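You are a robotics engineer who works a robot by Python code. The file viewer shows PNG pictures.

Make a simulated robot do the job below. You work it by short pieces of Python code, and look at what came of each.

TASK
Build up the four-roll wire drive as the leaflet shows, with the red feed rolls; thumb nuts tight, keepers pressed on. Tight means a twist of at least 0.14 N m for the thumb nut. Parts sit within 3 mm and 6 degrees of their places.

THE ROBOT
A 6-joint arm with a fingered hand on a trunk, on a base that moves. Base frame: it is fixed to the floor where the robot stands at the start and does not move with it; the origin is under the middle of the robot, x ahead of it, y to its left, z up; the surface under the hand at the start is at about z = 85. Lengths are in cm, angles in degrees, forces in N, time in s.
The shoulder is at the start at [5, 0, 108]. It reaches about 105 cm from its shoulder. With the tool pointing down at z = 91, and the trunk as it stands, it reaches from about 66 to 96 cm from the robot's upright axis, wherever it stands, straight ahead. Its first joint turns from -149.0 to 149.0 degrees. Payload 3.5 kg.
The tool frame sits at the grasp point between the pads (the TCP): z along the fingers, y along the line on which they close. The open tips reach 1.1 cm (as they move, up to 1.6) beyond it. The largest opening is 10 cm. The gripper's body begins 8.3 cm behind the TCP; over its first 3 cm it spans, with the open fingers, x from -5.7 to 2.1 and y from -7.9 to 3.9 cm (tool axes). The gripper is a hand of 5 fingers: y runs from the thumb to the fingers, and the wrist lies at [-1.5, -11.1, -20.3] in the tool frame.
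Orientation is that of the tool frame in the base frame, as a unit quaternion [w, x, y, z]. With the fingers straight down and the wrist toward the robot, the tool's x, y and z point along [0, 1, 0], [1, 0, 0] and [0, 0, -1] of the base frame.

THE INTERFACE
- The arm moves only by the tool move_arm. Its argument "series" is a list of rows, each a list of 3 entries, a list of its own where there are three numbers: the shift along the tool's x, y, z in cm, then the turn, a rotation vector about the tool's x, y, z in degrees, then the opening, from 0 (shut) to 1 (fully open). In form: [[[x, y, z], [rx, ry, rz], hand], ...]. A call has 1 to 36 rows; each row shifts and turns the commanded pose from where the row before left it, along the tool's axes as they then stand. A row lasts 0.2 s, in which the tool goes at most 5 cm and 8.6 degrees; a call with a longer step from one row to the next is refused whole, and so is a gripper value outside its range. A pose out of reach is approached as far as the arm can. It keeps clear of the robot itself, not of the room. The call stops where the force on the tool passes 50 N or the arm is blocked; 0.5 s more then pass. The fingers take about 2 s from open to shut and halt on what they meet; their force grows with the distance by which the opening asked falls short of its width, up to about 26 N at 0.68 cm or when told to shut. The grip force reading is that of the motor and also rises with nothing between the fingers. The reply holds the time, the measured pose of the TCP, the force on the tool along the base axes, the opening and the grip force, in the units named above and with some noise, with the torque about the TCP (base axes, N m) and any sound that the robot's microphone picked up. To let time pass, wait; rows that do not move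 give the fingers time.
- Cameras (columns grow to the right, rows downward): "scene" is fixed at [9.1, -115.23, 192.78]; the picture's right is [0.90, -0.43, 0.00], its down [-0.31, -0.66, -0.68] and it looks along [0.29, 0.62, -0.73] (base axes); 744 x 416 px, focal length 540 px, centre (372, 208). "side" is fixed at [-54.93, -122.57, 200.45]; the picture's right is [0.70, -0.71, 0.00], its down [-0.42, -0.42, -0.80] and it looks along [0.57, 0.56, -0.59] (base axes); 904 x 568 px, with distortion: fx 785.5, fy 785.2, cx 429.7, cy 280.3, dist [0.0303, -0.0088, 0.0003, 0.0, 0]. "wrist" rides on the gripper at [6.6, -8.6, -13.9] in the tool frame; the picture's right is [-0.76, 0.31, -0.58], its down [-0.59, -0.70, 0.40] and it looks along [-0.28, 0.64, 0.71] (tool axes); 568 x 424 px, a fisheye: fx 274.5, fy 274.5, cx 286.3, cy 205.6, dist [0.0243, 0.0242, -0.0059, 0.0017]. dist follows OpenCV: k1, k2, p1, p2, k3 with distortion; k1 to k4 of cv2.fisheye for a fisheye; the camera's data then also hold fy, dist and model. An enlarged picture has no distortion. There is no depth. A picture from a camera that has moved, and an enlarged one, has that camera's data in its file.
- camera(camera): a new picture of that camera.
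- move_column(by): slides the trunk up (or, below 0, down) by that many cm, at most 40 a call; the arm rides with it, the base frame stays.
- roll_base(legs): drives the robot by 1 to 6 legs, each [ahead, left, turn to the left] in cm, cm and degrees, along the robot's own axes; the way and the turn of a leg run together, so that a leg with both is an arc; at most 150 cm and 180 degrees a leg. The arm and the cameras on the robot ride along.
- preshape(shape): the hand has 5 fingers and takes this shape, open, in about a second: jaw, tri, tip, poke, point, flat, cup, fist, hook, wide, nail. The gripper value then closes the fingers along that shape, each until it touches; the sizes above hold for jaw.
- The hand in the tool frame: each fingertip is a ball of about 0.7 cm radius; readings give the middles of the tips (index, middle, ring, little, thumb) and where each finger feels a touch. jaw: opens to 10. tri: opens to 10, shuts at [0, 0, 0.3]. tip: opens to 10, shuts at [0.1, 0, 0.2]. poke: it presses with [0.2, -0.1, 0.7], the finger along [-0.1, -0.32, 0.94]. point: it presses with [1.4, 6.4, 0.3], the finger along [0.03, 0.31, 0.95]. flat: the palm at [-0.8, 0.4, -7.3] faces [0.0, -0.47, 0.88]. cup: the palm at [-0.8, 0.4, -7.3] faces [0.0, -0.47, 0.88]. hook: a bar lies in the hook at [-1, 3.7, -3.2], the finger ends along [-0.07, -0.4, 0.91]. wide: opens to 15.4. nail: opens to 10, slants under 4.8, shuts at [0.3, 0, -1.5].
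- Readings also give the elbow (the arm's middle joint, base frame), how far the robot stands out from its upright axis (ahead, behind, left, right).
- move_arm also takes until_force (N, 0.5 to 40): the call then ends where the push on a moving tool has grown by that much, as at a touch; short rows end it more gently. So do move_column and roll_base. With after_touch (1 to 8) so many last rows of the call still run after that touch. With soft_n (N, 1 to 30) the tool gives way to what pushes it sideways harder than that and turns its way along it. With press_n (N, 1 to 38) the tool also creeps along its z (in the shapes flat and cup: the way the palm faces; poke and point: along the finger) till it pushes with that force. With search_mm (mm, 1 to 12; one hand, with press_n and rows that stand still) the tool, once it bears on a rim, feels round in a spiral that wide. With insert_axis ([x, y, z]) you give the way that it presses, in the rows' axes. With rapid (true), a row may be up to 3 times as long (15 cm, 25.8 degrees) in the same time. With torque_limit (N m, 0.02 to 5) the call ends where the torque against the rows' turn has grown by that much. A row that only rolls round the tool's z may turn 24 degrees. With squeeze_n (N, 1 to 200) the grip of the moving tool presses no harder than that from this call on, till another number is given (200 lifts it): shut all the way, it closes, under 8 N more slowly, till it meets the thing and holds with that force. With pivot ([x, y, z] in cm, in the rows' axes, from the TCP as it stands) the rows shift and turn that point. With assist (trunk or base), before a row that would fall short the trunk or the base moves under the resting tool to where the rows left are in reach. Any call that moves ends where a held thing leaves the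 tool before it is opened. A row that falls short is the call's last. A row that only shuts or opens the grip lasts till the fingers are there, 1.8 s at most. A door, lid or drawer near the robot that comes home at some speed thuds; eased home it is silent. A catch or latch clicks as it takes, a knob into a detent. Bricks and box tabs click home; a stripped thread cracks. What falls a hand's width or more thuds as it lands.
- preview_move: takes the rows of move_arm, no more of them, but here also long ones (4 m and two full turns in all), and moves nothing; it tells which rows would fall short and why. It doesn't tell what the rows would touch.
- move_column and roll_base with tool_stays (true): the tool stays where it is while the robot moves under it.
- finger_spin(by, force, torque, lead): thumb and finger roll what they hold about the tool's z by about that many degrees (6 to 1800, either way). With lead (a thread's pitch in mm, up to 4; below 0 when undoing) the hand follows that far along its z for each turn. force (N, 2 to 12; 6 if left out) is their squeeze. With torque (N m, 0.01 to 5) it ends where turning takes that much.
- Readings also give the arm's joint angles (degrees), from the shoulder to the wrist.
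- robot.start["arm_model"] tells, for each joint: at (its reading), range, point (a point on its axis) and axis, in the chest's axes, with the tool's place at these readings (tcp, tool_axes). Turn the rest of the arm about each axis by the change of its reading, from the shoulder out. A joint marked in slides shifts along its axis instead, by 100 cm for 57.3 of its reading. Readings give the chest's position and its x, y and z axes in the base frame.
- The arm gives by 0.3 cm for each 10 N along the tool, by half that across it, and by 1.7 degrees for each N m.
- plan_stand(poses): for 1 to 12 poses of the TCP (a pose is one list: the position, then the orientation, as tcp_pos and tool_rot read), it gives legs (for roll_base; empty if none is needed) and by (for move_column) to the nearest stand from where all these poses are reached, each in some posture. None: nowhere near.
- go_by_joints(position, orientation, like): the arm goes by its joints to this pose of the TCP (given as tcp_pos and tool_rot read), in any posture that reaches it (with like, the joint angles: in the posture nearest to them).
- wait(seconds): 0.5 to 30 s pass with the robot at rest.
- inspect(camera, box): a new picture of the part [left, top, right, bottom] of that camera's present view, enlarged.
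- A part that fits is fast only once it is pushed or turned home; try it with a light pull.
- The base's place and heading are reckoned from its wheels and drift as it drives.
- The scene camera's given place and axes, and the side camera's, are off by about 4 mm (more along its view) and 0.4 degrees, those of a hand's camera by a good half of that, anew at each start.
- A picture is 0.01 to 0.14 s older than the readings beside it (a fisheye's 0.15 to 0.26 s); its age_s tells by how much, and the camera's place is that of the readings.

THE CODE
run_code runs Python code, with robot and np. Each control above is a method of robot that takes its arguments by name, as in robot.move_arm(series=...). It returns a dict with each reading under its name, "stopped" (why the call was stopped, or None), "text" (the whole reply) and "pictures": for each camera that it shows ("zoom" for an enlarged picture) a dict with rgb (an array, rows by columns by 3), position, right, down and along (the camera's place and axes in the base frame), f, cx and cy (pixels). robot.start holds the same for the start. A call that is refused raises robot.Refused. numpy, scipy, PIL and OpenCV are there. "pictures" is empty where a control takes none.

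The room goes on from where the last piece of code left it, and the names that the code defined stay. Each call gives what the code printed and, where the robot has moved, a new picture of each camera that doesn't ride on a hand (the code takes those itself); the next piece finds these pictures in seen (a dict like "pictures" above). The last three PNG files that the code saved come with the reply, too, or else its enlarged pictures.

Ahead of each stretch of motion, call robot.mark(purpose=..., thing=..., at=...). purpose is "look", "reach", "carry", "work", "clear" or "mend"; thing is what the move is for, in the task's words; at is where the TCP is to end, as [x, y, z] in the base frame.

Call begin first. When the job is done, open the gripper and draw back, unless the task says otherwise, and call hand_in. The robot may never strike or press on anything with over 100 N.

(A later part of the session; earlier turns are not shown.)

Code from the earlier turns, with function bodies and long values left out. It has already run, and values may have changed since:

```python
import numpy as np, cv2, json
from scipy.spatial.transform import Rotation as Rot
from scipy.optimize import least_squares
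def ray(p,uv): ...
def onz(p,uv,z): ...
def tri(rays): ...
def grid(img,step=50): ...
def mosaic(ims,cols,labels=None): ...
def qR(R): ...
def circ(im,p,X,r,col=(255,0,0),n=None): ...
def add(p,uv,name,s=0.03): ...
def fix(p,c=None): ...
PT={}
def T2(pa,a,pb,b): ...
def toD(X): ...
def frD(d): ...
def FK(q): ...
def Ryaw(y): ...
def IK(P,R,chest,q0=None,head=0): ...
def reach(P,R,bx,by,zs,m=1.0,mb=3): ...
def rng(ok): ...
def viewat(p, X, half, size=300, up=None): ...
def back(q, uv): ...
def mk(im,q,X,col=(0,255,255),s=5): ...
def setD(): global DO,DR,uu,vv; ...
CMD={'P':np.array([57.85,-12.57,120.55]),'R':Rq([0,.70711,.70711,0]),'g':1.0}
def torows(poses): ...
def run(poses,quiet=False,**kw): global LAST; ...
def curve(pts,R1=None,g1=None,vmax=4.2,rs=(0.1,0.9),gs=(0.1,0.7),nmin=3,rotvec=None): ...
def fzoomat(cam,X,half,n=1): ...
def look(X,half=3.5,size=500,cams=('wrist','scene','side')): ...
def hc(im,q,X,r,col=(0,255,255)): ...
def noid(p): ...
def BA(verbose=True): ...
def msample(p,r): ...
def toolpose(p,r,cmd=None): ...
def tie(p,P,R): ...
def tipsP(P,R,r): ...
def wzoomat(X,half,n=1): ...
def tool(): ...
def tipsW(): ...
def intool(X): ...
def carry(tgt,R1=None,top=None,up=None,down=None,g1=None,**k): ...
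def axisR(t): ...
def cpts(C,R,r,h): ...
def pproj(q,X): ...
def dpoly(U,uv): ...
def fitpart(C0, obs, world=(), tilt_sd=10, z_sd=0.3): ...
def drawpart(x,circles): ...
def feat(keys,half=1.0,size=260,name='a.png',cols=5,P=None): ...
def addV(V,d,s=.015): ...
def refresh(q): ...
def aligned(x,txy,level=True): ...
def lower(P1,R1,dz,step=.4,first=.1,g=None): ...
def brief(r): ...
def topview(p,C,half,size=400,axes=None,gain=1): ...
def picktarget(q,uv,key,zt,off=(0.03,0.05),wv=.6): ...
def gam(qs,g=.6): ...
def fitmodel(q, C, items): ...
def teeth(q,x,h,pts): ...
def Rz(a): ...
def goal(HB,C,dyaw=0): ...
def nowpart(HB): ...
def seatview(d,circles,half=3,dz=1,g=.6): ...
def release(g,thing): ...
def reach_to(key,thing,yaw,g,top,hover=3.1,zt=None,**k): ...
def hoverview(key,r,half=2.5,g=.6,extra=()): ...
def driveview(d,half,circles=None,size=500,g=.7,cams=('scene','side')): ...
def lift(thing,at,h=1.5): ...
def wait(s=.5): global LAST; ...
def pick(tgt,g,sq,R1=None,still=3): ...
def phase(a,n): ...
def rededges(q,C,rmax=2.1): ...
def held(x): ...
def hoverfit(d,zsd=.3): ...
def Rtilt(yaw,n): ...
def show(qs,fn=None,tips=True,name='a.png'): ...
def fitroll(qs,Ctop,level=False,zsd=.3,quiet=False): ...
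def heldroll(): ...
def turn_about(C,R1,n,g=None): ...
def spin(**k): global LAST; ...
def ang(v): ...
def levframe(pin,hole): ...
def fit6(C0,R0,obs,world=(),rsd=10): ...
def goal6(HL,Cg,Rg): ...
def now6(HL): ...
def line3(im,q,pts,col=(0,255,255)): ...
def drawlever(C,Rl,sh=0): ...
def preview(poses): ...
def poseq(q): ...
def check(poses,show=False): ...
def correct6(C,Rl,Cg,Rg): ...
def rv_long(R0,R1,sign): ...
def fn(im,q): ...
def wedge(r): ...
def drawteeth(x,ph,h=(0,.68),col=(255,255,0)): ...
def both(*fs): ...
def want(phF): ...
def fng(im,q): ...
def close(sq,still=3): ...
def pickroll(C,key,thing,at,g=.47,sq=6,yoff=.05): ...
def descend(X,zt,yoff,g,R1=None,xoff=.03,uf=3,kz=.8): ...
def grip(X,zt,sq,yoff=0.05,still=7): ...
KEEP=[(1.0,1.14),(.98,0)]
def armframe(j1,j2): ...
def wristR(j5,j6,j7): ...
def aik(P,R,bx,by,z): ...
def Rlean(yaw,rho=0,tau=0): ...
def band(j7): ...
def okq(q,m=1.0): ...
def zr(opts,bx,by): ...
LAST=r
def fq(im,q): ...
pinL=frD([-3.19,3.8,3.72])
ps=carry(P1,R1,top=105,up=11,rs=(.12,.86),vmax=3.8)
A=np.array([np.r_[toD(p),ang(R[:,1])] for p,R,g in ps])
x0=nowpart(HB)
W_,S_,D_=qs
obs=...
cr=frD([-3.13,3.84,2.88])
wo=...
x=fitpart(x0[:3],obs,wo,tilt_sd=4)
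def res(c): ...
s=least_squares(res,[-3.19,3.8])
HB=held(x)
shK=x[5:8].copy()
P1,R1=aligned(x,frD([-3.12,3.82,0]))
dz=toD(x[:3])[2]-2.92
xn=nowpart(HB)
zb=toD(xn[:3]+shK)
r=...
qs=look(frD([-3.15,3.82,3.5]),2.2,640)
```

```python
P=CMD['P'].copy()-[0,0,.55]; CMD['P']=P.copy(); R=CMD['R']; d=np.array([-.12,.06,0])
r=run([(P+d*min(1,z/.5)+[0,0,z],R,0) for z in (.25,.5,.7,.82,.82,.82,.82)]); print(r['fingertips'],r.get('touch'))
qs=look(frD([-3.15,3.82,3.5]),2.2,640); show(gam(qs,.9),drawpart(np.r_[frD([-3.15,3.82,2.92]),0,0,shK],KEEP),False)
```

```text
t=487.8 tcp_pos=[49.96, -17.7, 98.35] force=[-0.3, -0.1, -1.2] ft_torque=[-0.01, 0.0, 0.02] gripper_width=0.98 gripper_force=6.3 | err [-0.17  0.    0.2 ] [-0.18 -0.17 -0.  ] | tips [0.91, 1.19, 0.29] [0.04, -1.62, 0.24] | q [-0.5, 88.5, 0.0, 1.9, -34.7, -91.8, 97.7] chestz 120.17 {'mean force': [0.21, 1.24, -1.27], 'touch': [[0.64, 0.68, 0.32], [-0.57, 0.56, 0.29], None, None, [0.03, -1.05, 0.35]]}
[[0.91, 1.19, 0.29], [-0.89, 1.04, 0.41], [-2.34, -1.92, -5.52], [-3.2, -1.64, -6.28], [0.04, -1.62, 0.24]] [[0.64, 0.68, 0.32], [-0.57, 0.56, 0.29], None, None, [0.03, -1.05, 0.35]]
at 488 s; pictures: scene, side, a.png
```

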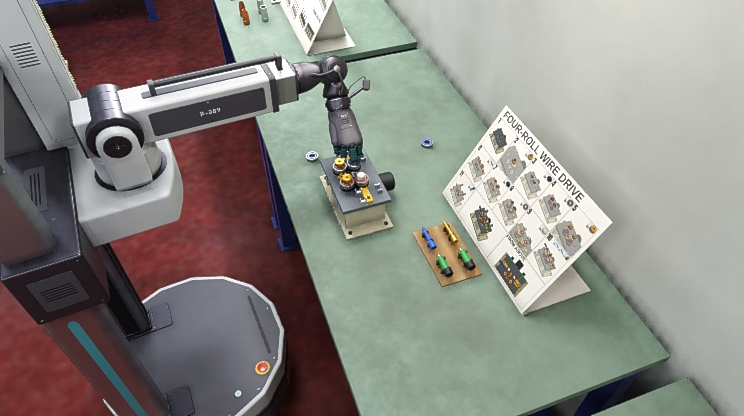

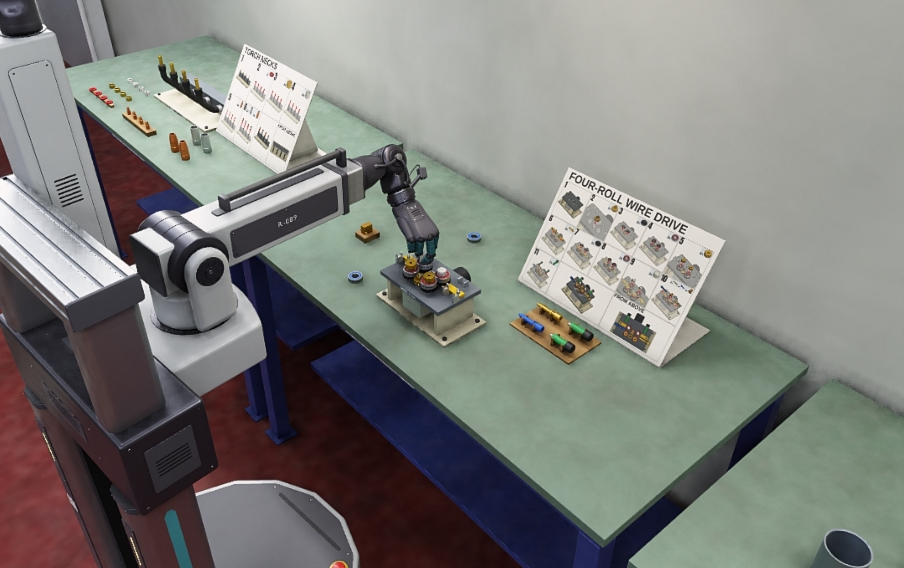

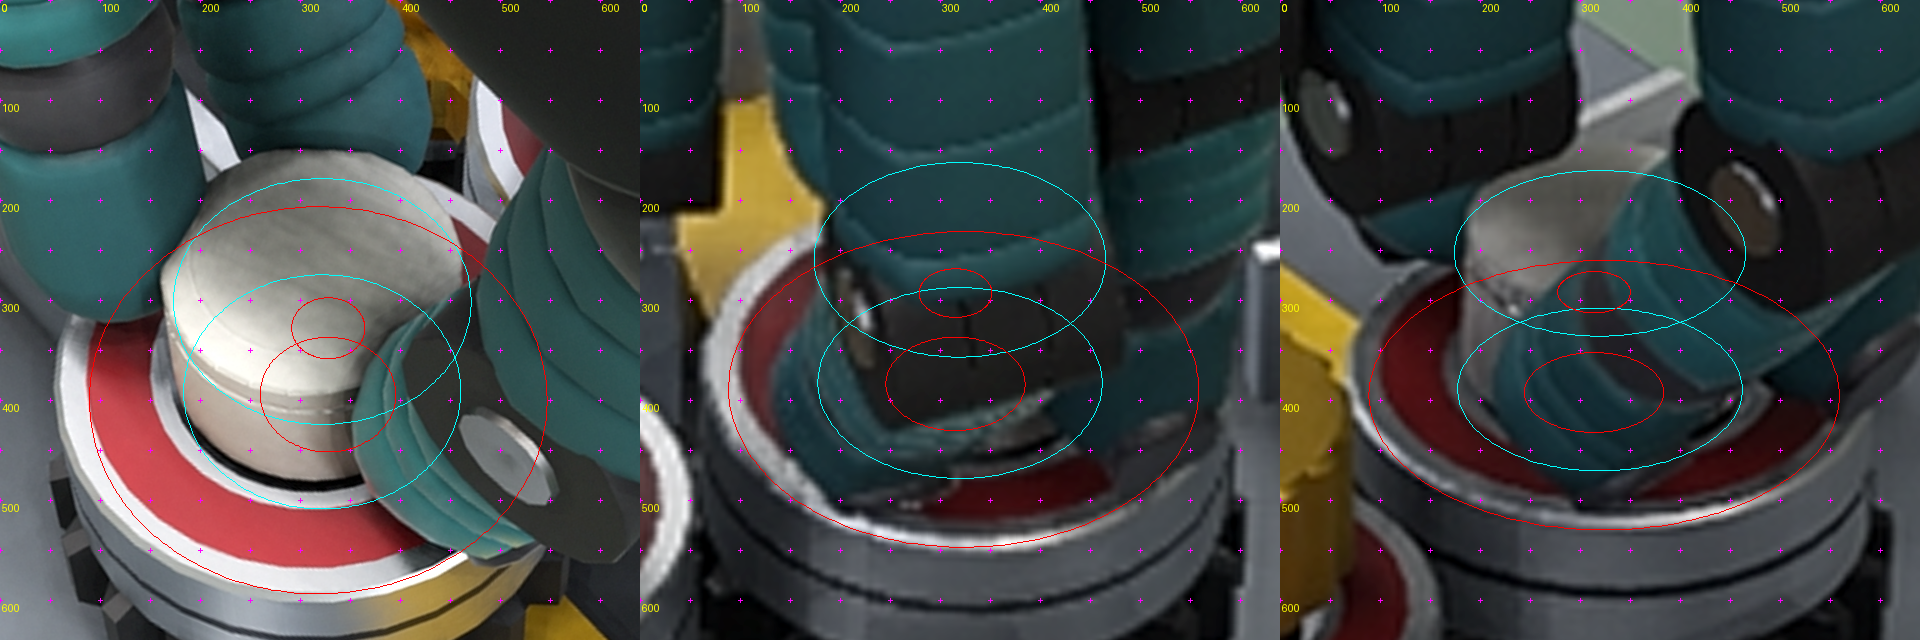

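```python
P=CMD['P'].copy(); R=CMD['R']
r=run([(P-[0,0,.14],R,0),(P-[0,0,.26],R,0)])
r=release(.3,'keeper'); print(r['fingertips'],r.get('touch'))
qb=look(np.array([60,-42,87]),5,900,('scene','side'))
mosaic([grid(q_['rgb']) for q_ in gam(qb,.75)],2).save('a.png')
qr=look(np.array([66,-42.5,87]),5,900,('scene','side'))
mosaic([grid(q_['rgb']) for q_ in gam(qr,.75)],2).save('b.png')
```

```text
t=488.5 tcp_pos=[50.08, -17.69, 98.2] force=[-0.9, 1.2, 0.0] ft_torque=[0.03, 0.02, 0.05] gripper_width=0.97 gripper_force=6.1 | err [-0.05  0.01  0.31] [-0.18 -0.17 -0.  ] | tips [0.91, 1.19, 0.29] [0.04, -1.62, 0.24] | q [-0.4, 88.2, 0.0, 1.9, -34.7, -91.6, 97.8] chestz 120.18 {'touch': [[0.6, 0.68, 0.3], [-0.71, 0.56, 0.42], None, None, [0.07, -1.06, 0.29]]}
t=490.3 tcp_pos=[50.07, -17.74, 98.18] force=[-0.5, -0.4, -0.6] ft_torque=[-0.02, 0.0, -0.02] gripper_width=3.01 gripper_force=0.0 | err [-0.06 -0.04  0.29] [-0.18 -0.17 -0.  ] | tips [0.87, 2.26, 0.49] [0.04, -2.45, 0.26] | q [-0.4, 88.2, 0.0, 1.9, -34.7, -91.5, 97.8] chestz 120.18 {'mean force': [-0.1, 0.51, -0.05]}
[[0.87, 2.26, 0.49], [-0.91, 2.21, 0.35], [-2.39, -1.73, -4.11], [-3.31, -1.64, -4.83], [0.04, -2.45, 0.26]] None
at 490 s; pictures: scene, side, a.png, b.png
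```

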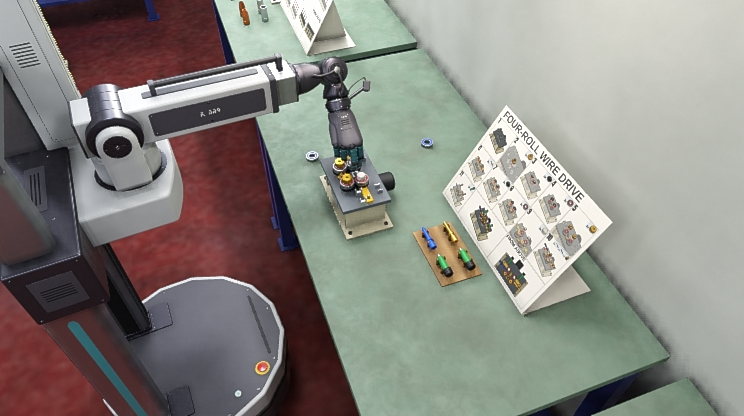

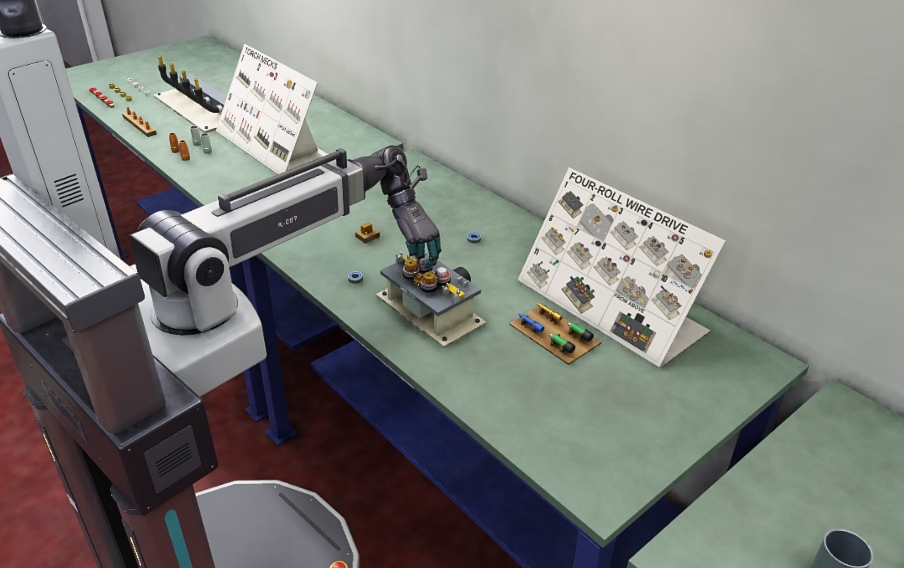

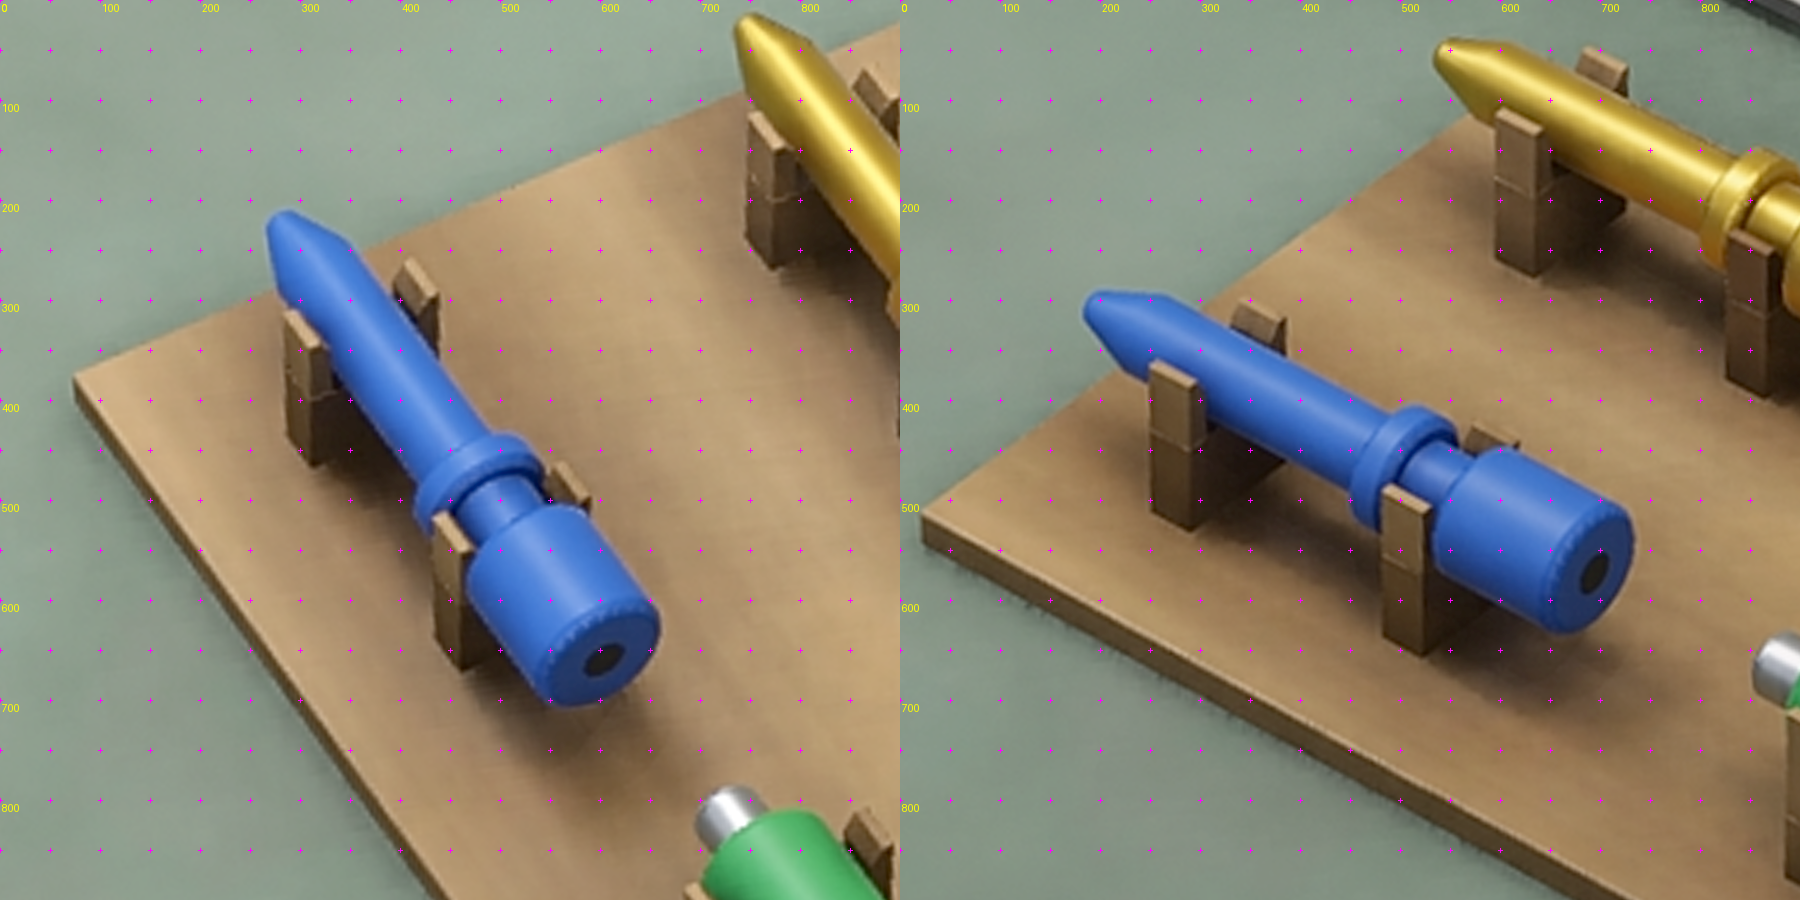

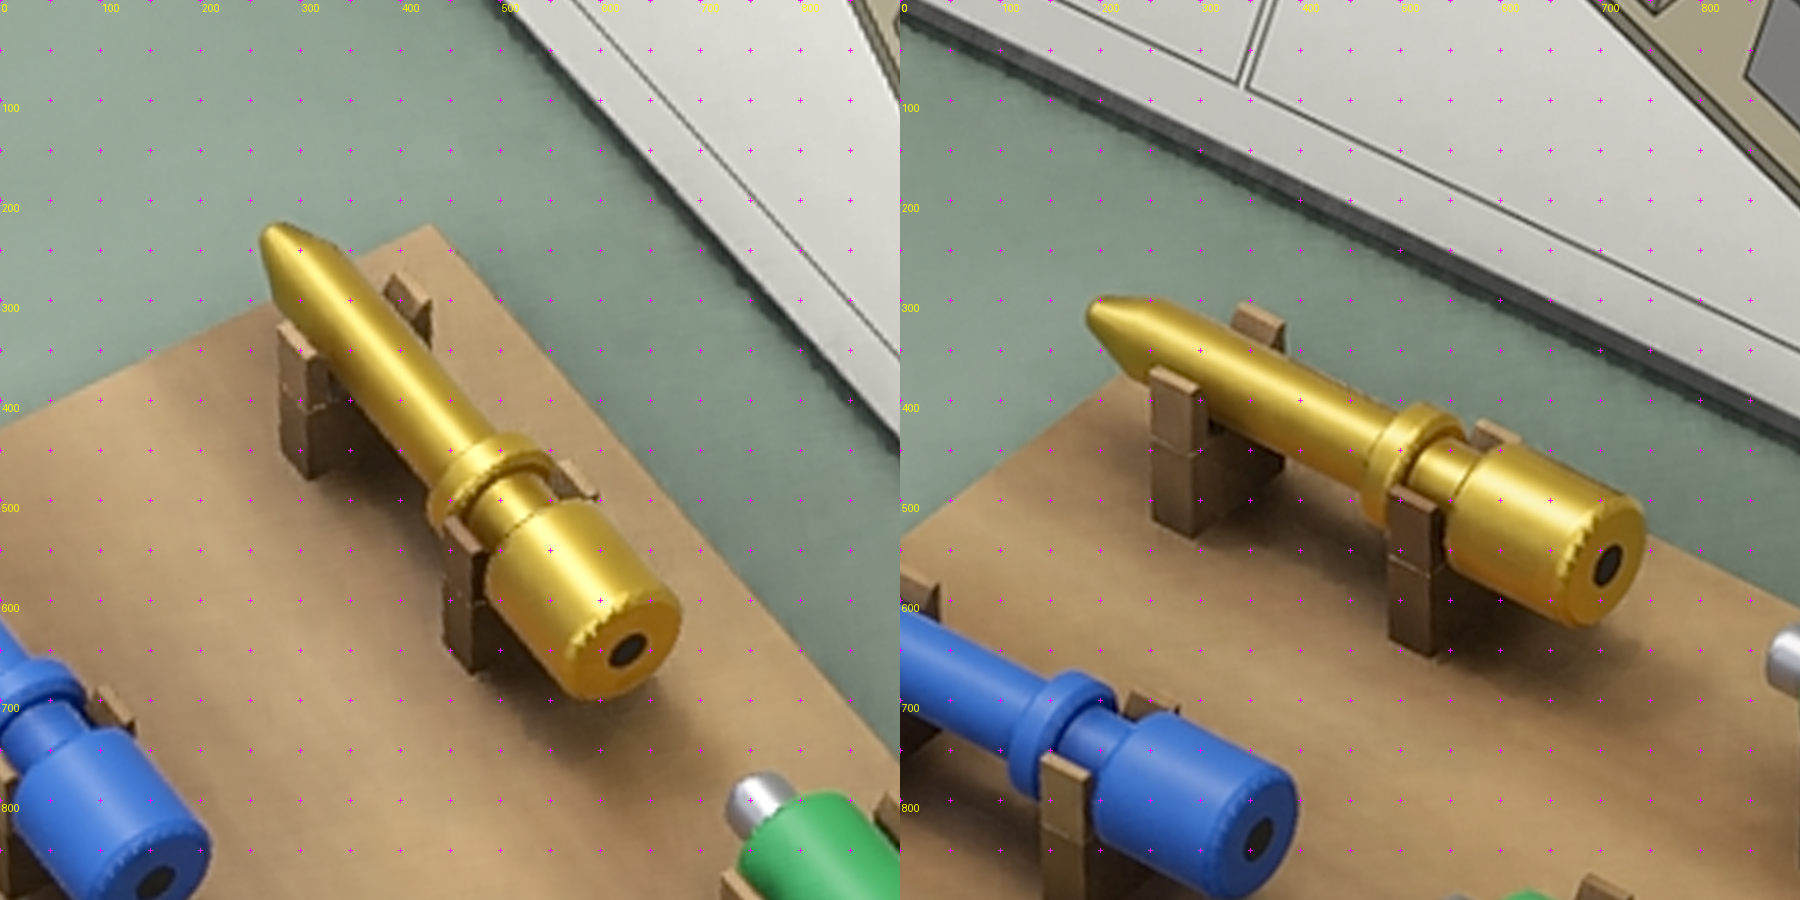

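```python
for nm,qq,e,t in [('blue',qb,[(604,660),(694,573)],[(283,226),(199,306)]),('brass',qr,[(628,650),(707,565)],[(274,237),(199,311)])]:
    E=tri([ray(qq[0],e[0]),ray(qq[1],e[1])]); T=tri([ray(qq[0],t[0]),ray(qq[1],t[1])]); print(nm,E,T)
    E=np.mean([onz(qq[i],e[i],87.2) for i in (0,1)],0); T=np.mean([onz(qq[i],t[i],87.2) for i in (0,1)],0); print(E,T,np.linalg.norm(T-E),ang(T-E))
    PT[nm+'End']=E; PT[nm+'Tip']=T
GUIDE=[(.74,0),(.8,.1),(.8,1.6),(.75,2.56),(.75,2.92),(.5,6.3),(.22,7.26)]
def rodframe(a):
    a=np.array(a,float)/np.linalg.norm(a); X=np.cross([0,0,1],a); X/=np.linalg.norm(X); return np.array([X,np.cross(a,X),a]).T
def drawrod(E,a,circles,sh=0):
    def fn(im,q):
        s=sh if q['src']['cam']=='wrist' else 0
        for r_,h in circles: line3(im,q,cpts(E-s,rodframe(a),r_,h))
    return fn
ab=PT['blueTip']-PT['blueEnd']; ab/=np.linalg.norm(ab)
show(gam(qb,.75),drawrod(PT['blueEnd'],ab,GUIDE),False)
yb=ang(ab)-90-180; Rb=Rlean(yb,15); Cb=PT['blueEnd']+1.2*ab; Pb=Cb-Rb@[.05,0,.33]; print(yb,Pb)
hov=Pb+[0,0,4.2]
rv=rv_long(CMD['R'],Rb,-1); print(rv)
ps=carry(hov,Rb,top=106,g1=.3,rs=(.2,.9),down=9,rotvec=rv); print(len(ps),check(ps,True))
print(np.array([np.r_[p,toD(p)] for p,R,g in ps]).round(1))
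print(check(ps+[(Pb,Rb,.3)]))
```

```text
blue (array([ 59.56, -45.58,  87.21]), [np.float64(0.0015939735541991879), np.float64(0.0015939735542080376)]) (array([ 60.2 , -38.42,  87.28]), [np.float64(0.003784785931885931), np.float64(0.003784785931877519)])
[ 59.57 -45.57  87.2 ] [ 60.26 -38.36  87.2 ] 7.244161022087125 84.51801658855432
brass (array([ 65.63, -46.13,  87.2 ]), [np.float64(0.0012952609765539277), np.float64(0.001295260976564184)]) (array([ 66.25, -38.97,  87.29]), [np.float64(0.0037138047319064177), np.float64(0.0037138047319031074)])
[ 65.64 -46.13  87.2 ] [ 66.32 -38.9   87.2 ] 7.256456016081501 84.60382498661055
-185.4819834114457 [ 59.61 -44.32  87.52]
[  9.88 -10.05 -87.92]
[[  -0.   89.    2.  -35.  -92.   98.]
 [  -0.   90.    2.  -35.  -93.   97.]
 [  -0.   91.    2.  -35.  -94.   96.]
 [   0.   93.    2.  -35.  -96.   94.]
 [   2.   95.    3.  -34.  -97.   94.]
 [   5.   95.    4.  -34.  -98.   98.]
 [   8.   95.    5.  -32. -100.  102.]
 [  11.   94.    7.  -31. -102.  107.]
 [  14.   94.    8.  -29. -104.  112.]
 [  16.   94.    9.  -27. -105.  118.]
 [  19.   93.   11.  -25. -106.  123.]
 [  21.   92.   12.  -22. -107.  129.]
 [  23.   92.   14.  -19. -108.  135.]
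 [  25.   91.   15.  -16. -109.  141.]
 [  27.   89.   16.  -13. -108.  148.]
 [  28.   87.   16.  -10. -107.  154.]
 [  28.   86.   16.   -9. -107.  156.]
 [  28.   86.   16.   -9. -106.  157.]
 [  28.   86.   16.   -9. -106.  157.]]
19 True
[[ 50.1 -17.7  98.2  -3.1   3.9   4.3]
 [ 50.1 -17.7  99.1  -3.1   3.9   5.1]
 [ 50.2 -17.8 100.5  -3.    3.9   6.6]
 [ 50.3 -18.3 102.5  -2.5   4.1   8.6]
 [ 51.  -20.2 103.9  -0.6   5.   10. ]
 [ 52.  -22.8 104.1   1.9   6.2  10.2]
 [ 52.9 -25.4 104.    4.4   7.3  10. ]
 [ 53.8 -28.  103.6   6.9   8.5   9.7]
 [ 54.7 -30.6 103.2   9.4   9.6   9.3]
 [ 55.6 -33.2 102.6  11.8  10.8   8.7]
 [ 56.5 -35.7 102.   14.3  11.9   8. ]
 [ 57.4 -38.2 101.2  16.7  13.    7.2]
 [ 58.3 -40.6 100.1  19.   14.1   6.2]
 [ 59.1 -42.8  98.6  21.1  15.1   4.7]
 [ 59.5 -44.   96.4  22.2  15.6   2.4]
 [ 59.6 -44.3  94.3  22.5  15.8   0.4]
 [ 59.6 -44.3  92.9  22.5  15.8  -1. ]
 [ 59.6 -44.3  92.   22.6  15.8  -1.9]
 [ 59.6 -44.3  91.7  22.6  15.8  -2.2]]
True
at 490 s; pictures: scene, side, a.png
```

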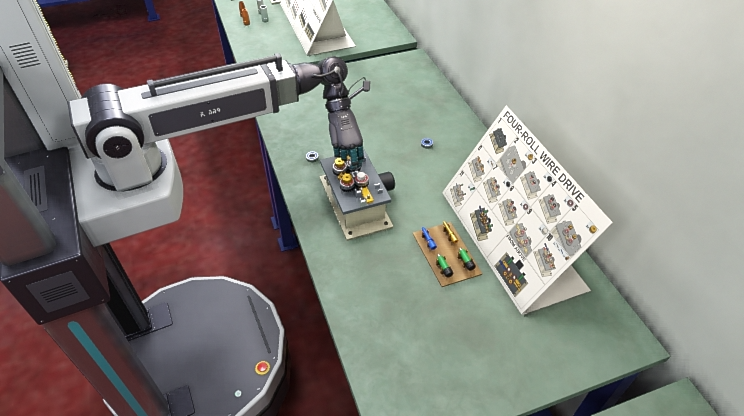

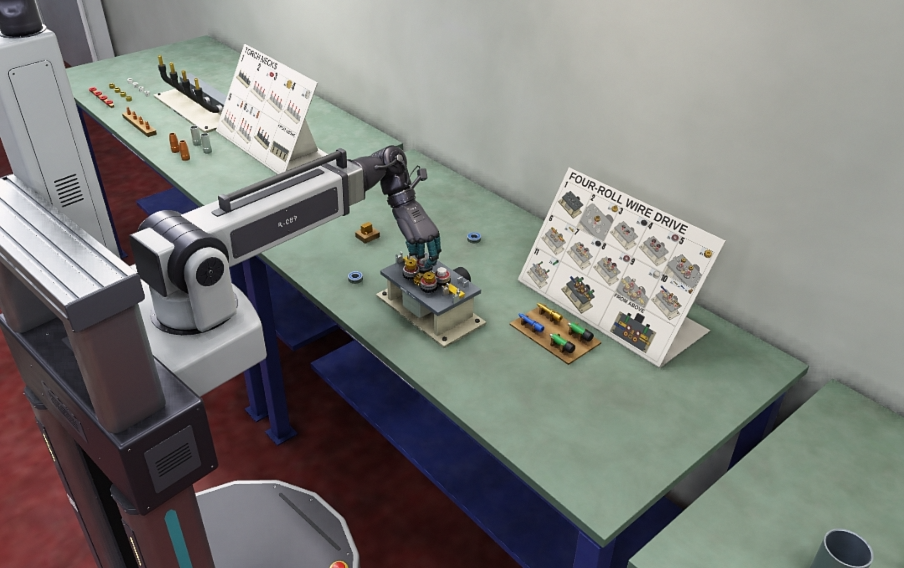

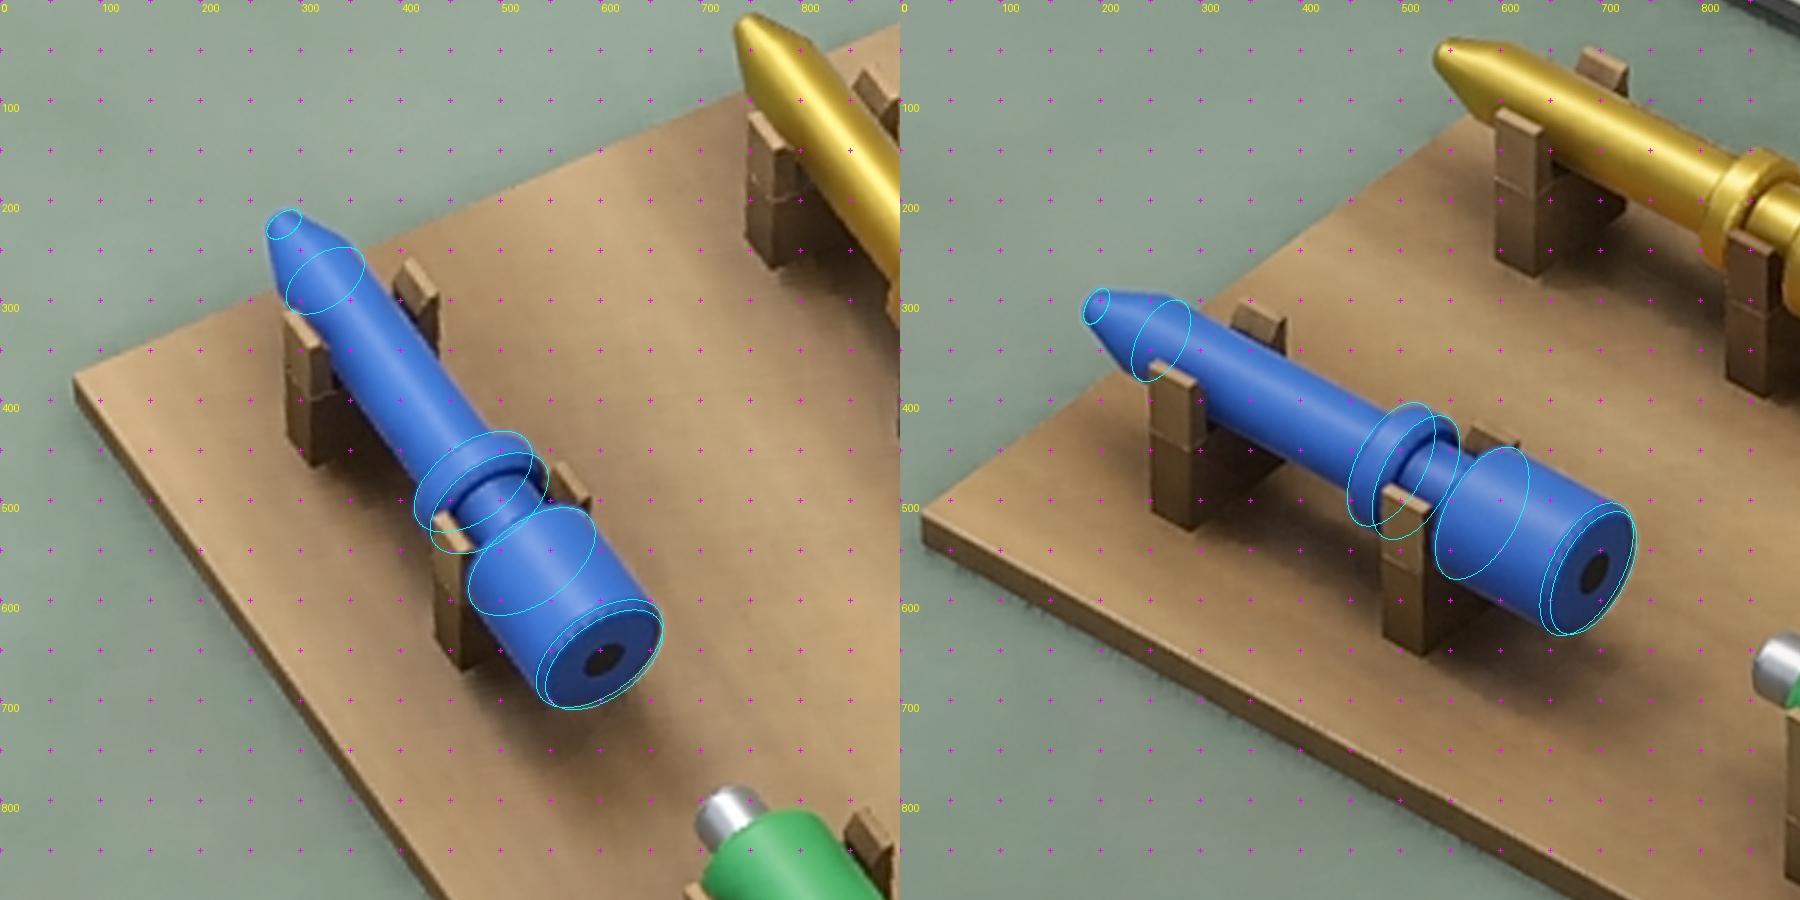

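```python
robot.mark(purpose='reach',thing='blue wire guide',at=[float(v) for v in Pb.round(1)])
r=run(ps)
LAST=robot.preshape(shape='tip'); CMD['g']=1; brief(LAST)
qs=look(Cb+ab*1.5,4.5,640); show(gam(qs,.75),drawrod(PT['blueEnd'],ab,GUIDE),True)
```

```text
t=494.6 tcp_pos=[59.65, -44.53, 91.95] force=[0.3, -0.6, 0.2] ft_torque=[0.02, 0.02, -0.02] gripper_width=2.96 gripper_force=0.1 | err [ 0.04 -0.21  0.23] [-0.18  0.11  0.06] | tips [0.87, 2.26, 0.49] [0.05, -2.33, 0.28] | q [27.9, 85.5, 0.0, 16.4, -8.9, -106.0, 156.5] chestz 120.24 {}
t=495.5 tcp_pos=[59.61, -44.54, 91.95] force=[0.5, -0.2, -0.5] ft_torque=[-0.02, 0.03, 0.02] gripper_width=9.92 gripper_force=0.0 | err [ 0.   -0.22  0.23] [-0.18  0.11  0.06] | tips [0.01, 5.54, -0.03] [0.0, -5.64, 0.24] | q [27.9, 85.5, 0.0, 16.3, -8.9, -106.0, 156.5] chestz 120.24 {}
at 495 s; pictures: scene, side, a.png
```

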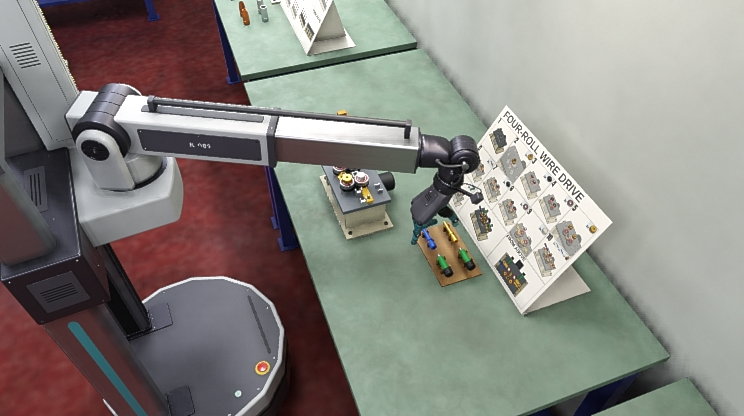

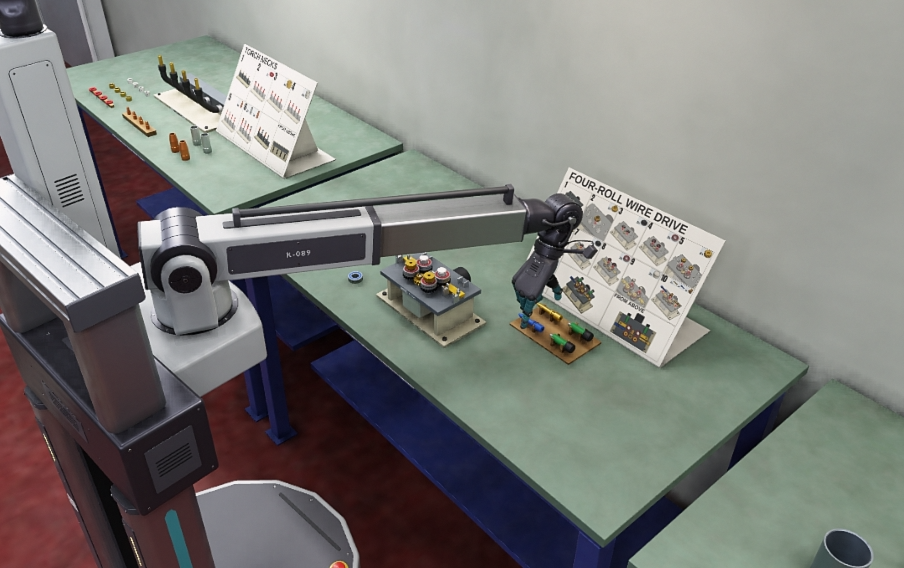

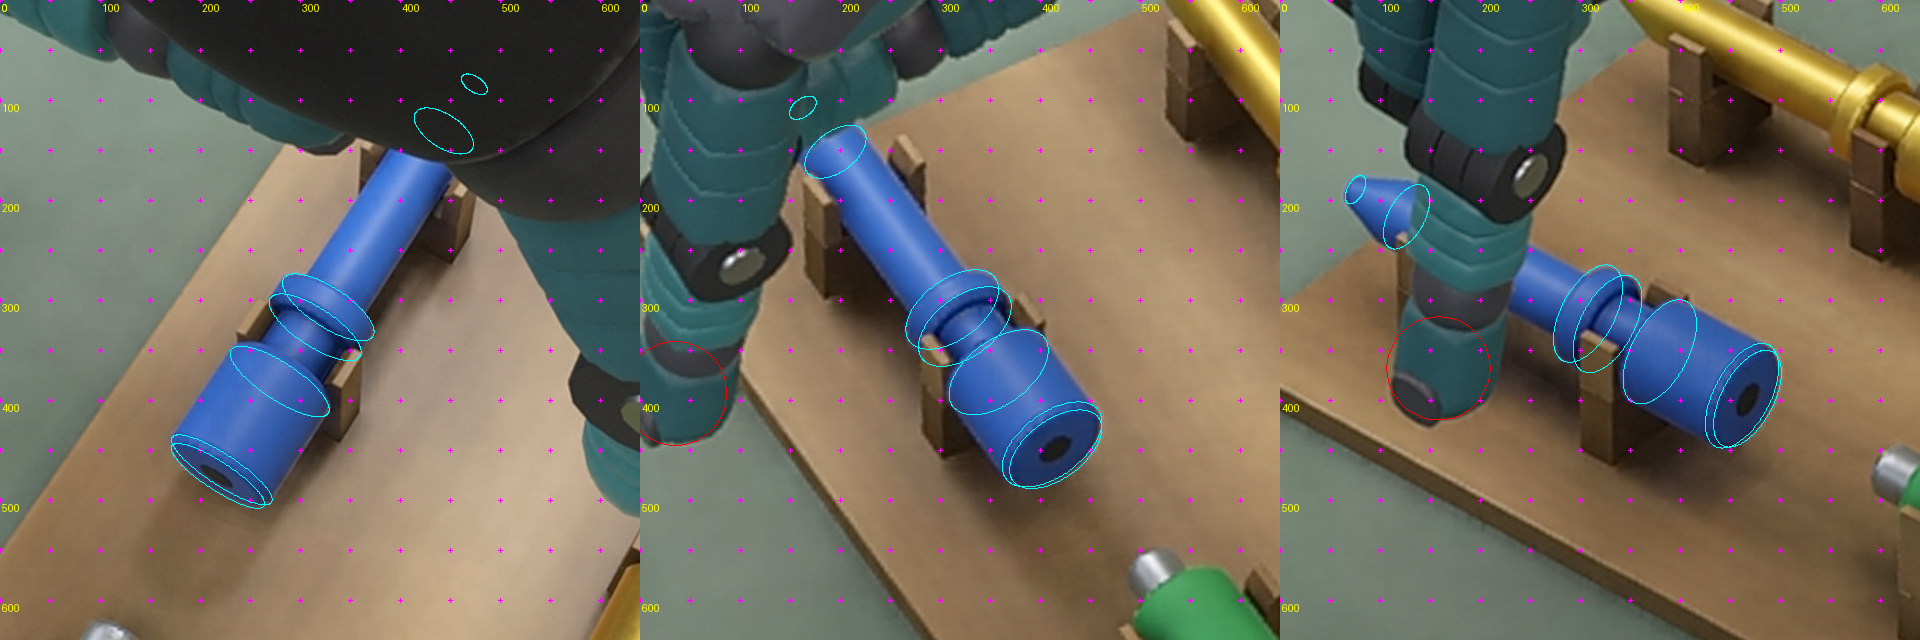

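```python
def descend2(Pt,R1,g,n=10,uf=3,k=(.8,.8,.8)):
    P,R=tool(); tgt=Pt+(CMD['P']-P)*k; P0=CMD['P'].copy(); g0=CMD['g']; rv=Rot.from_matrix(R1@CMD['R'].T).as_rotvec(); ps=[]
    for i in range(1,n+1):
        x=i/n; e=x*x*(3-2*x); exy=min(1,x*1.8); exy=exy*exy*(3-2*exy)
        ps.append((np.r_[P0[:2]+(tgt-P0)[:2]*exy,P0[2]+(tgt-P0)[2]*e],Rot.from_rotvec(rv*exy).as_matrix()@CMD['R'],g0+(g-g0)*min(1,x*2.2)))
    return run(ps,until_force=uf)
r=descend2(Pb,Rb,.26); print(r['fingertips'])
print(intool(Cb))
qs=look(Cb,2.6,640); show(gam(qs,.75),both(drawrod(PT['blueEnd'],ab,GUIDE),lambda im,q:mk(im,q,Cb,(255,255,0))),True)
```

```text
t=498.0 tcp_pos=[59.34, -44.2, 87.48] force=[-0.2, 0.1, 0.8] ft_torque=[-0.01, 0.02, 0.03] gripper_width=2.5 gripper_force=0.0 | err [-0.24 -0.06  0.16] [-0.18  0.45  0.14] | tips [-0.04, 2.1, 0.41] [0.0, -2.17, 0.24] | q [27.8, 82.2, 0.0, 16.4, -8.7, -102.8, 157.1] chestz 120.24 {}
[[-0.04, 2.1, 0.41], [-0.89, -1.08, -3.3], [-2.47, -1.77, -4.09], [-3.31, -1.64, -4.83], [0.0, -2.17, 0.24]]
[ 0.11 -0.25  0.37]
at 498 s; pictures: scene, side, a.png
```

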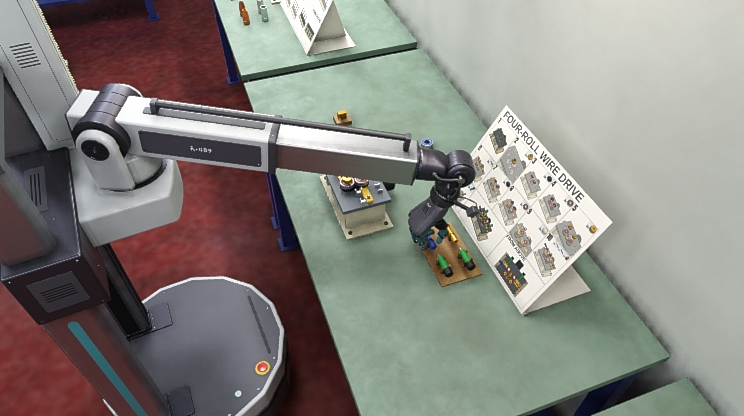

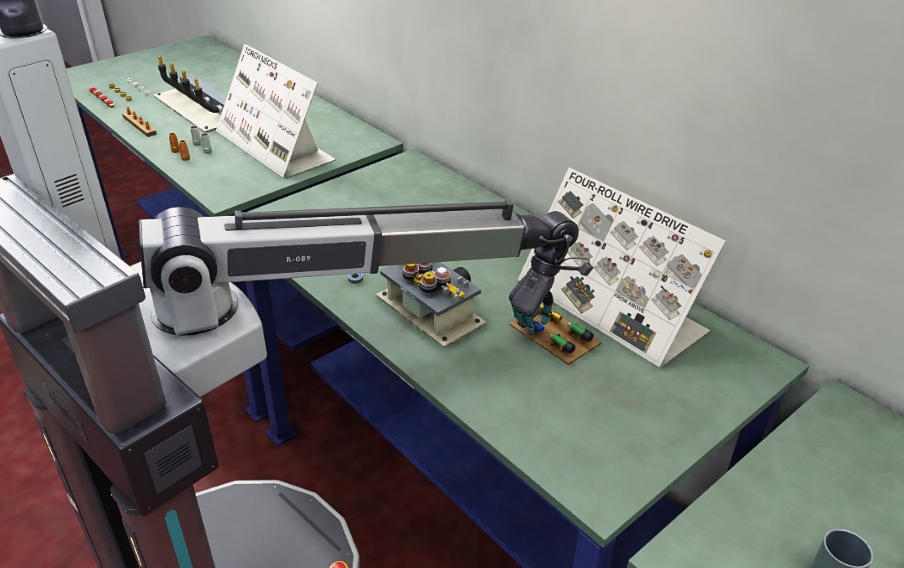

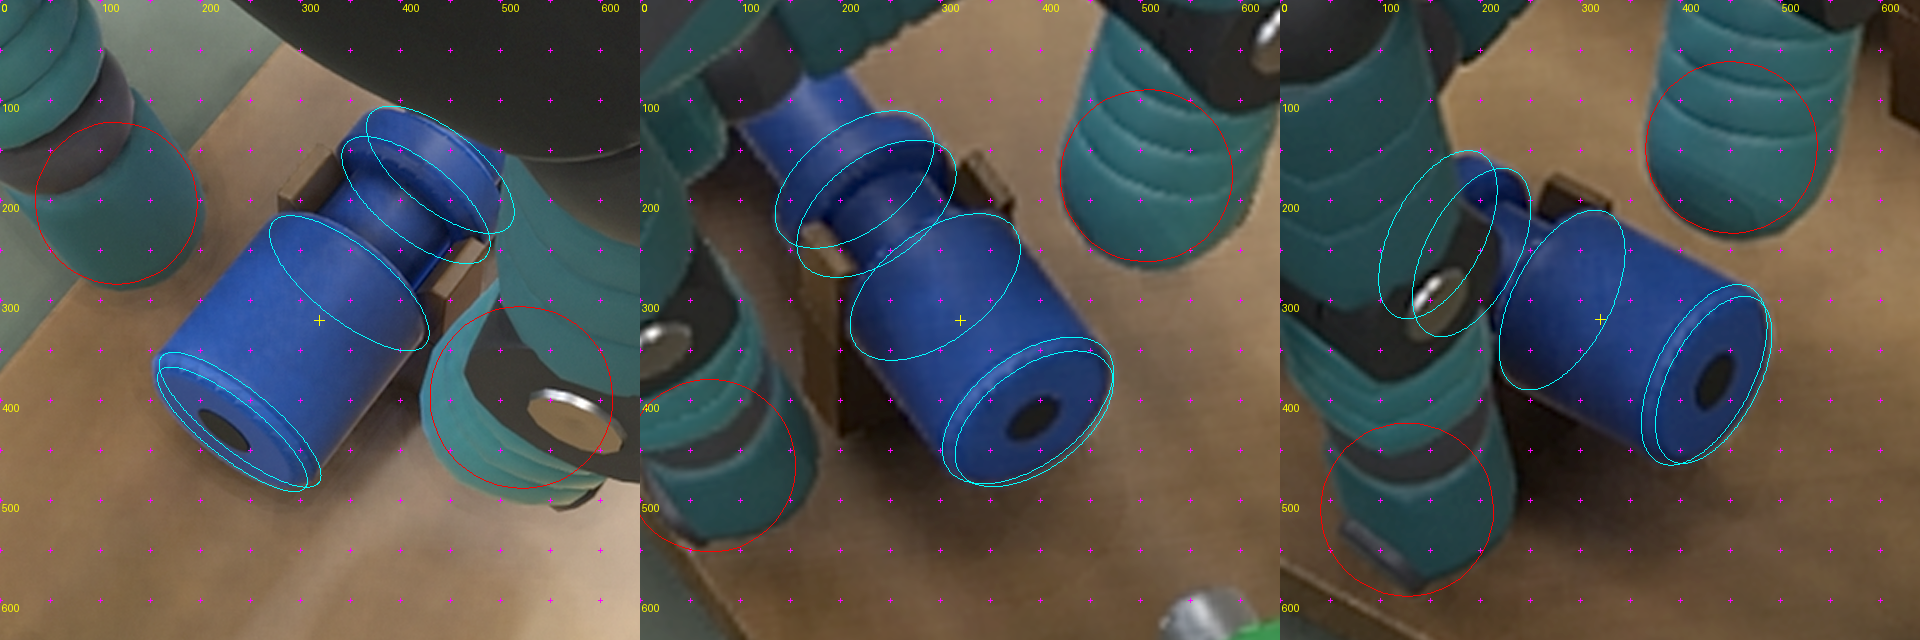

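```python
P2=CMD['P']+CMD['R']@[.08,-.18,.05]; R=CMD['R']
r=run([(P2,R,.26)]+[(P2,R,0)]*9,squeeze_n=8); print(r['fingertips'],r.get('touch')); print(intool(Cb))
qs=look(Cb,2.6,640); show(gam(qs,.75),both(drawrod(PT['blueEnd'],ab,GUIDE),lambda im,q:mk(im,q,Cb,(255,255,0))),True)
```

```text
t=500.9 tcp_pos=[59.56, -44.36, 87.49] force=[0.6, 0.3, 0.2] ft_torque=[0.0, -0.03, 0.0] gripper_width=1.09 gripper_force=7.9 | err [-0.19 -0.12  0.17] [-0.25  0.21 -0.03] | tips [0.13, 1.11, 0.27] [0.06, -1.38, 0.21] | q [27.8, 82.3, 0.0, 16.5, -8.7, -102.8, 157.1] chestz 120.24 {'mean force': [0.35, 0.0, 0.39], 'touch': [[0.09, 0.79, 0.32], None, None, None, [0.01, -0.78, 0.15]]}
[[0.13, 1.11, 0.27], [-0.82, -1.59, -4.53], [-2.22, -2.0, -5.08], [-3.23, -1.84, -6.0], [0.06, -1.38, 0.21]] [[0.09, 0.79, 0.32], None, None, None, [0.01, -0.78, 0.15]]
[-0.02  0.02  0.3 ]
at 501 s; pictures: scene, side, a.png
```

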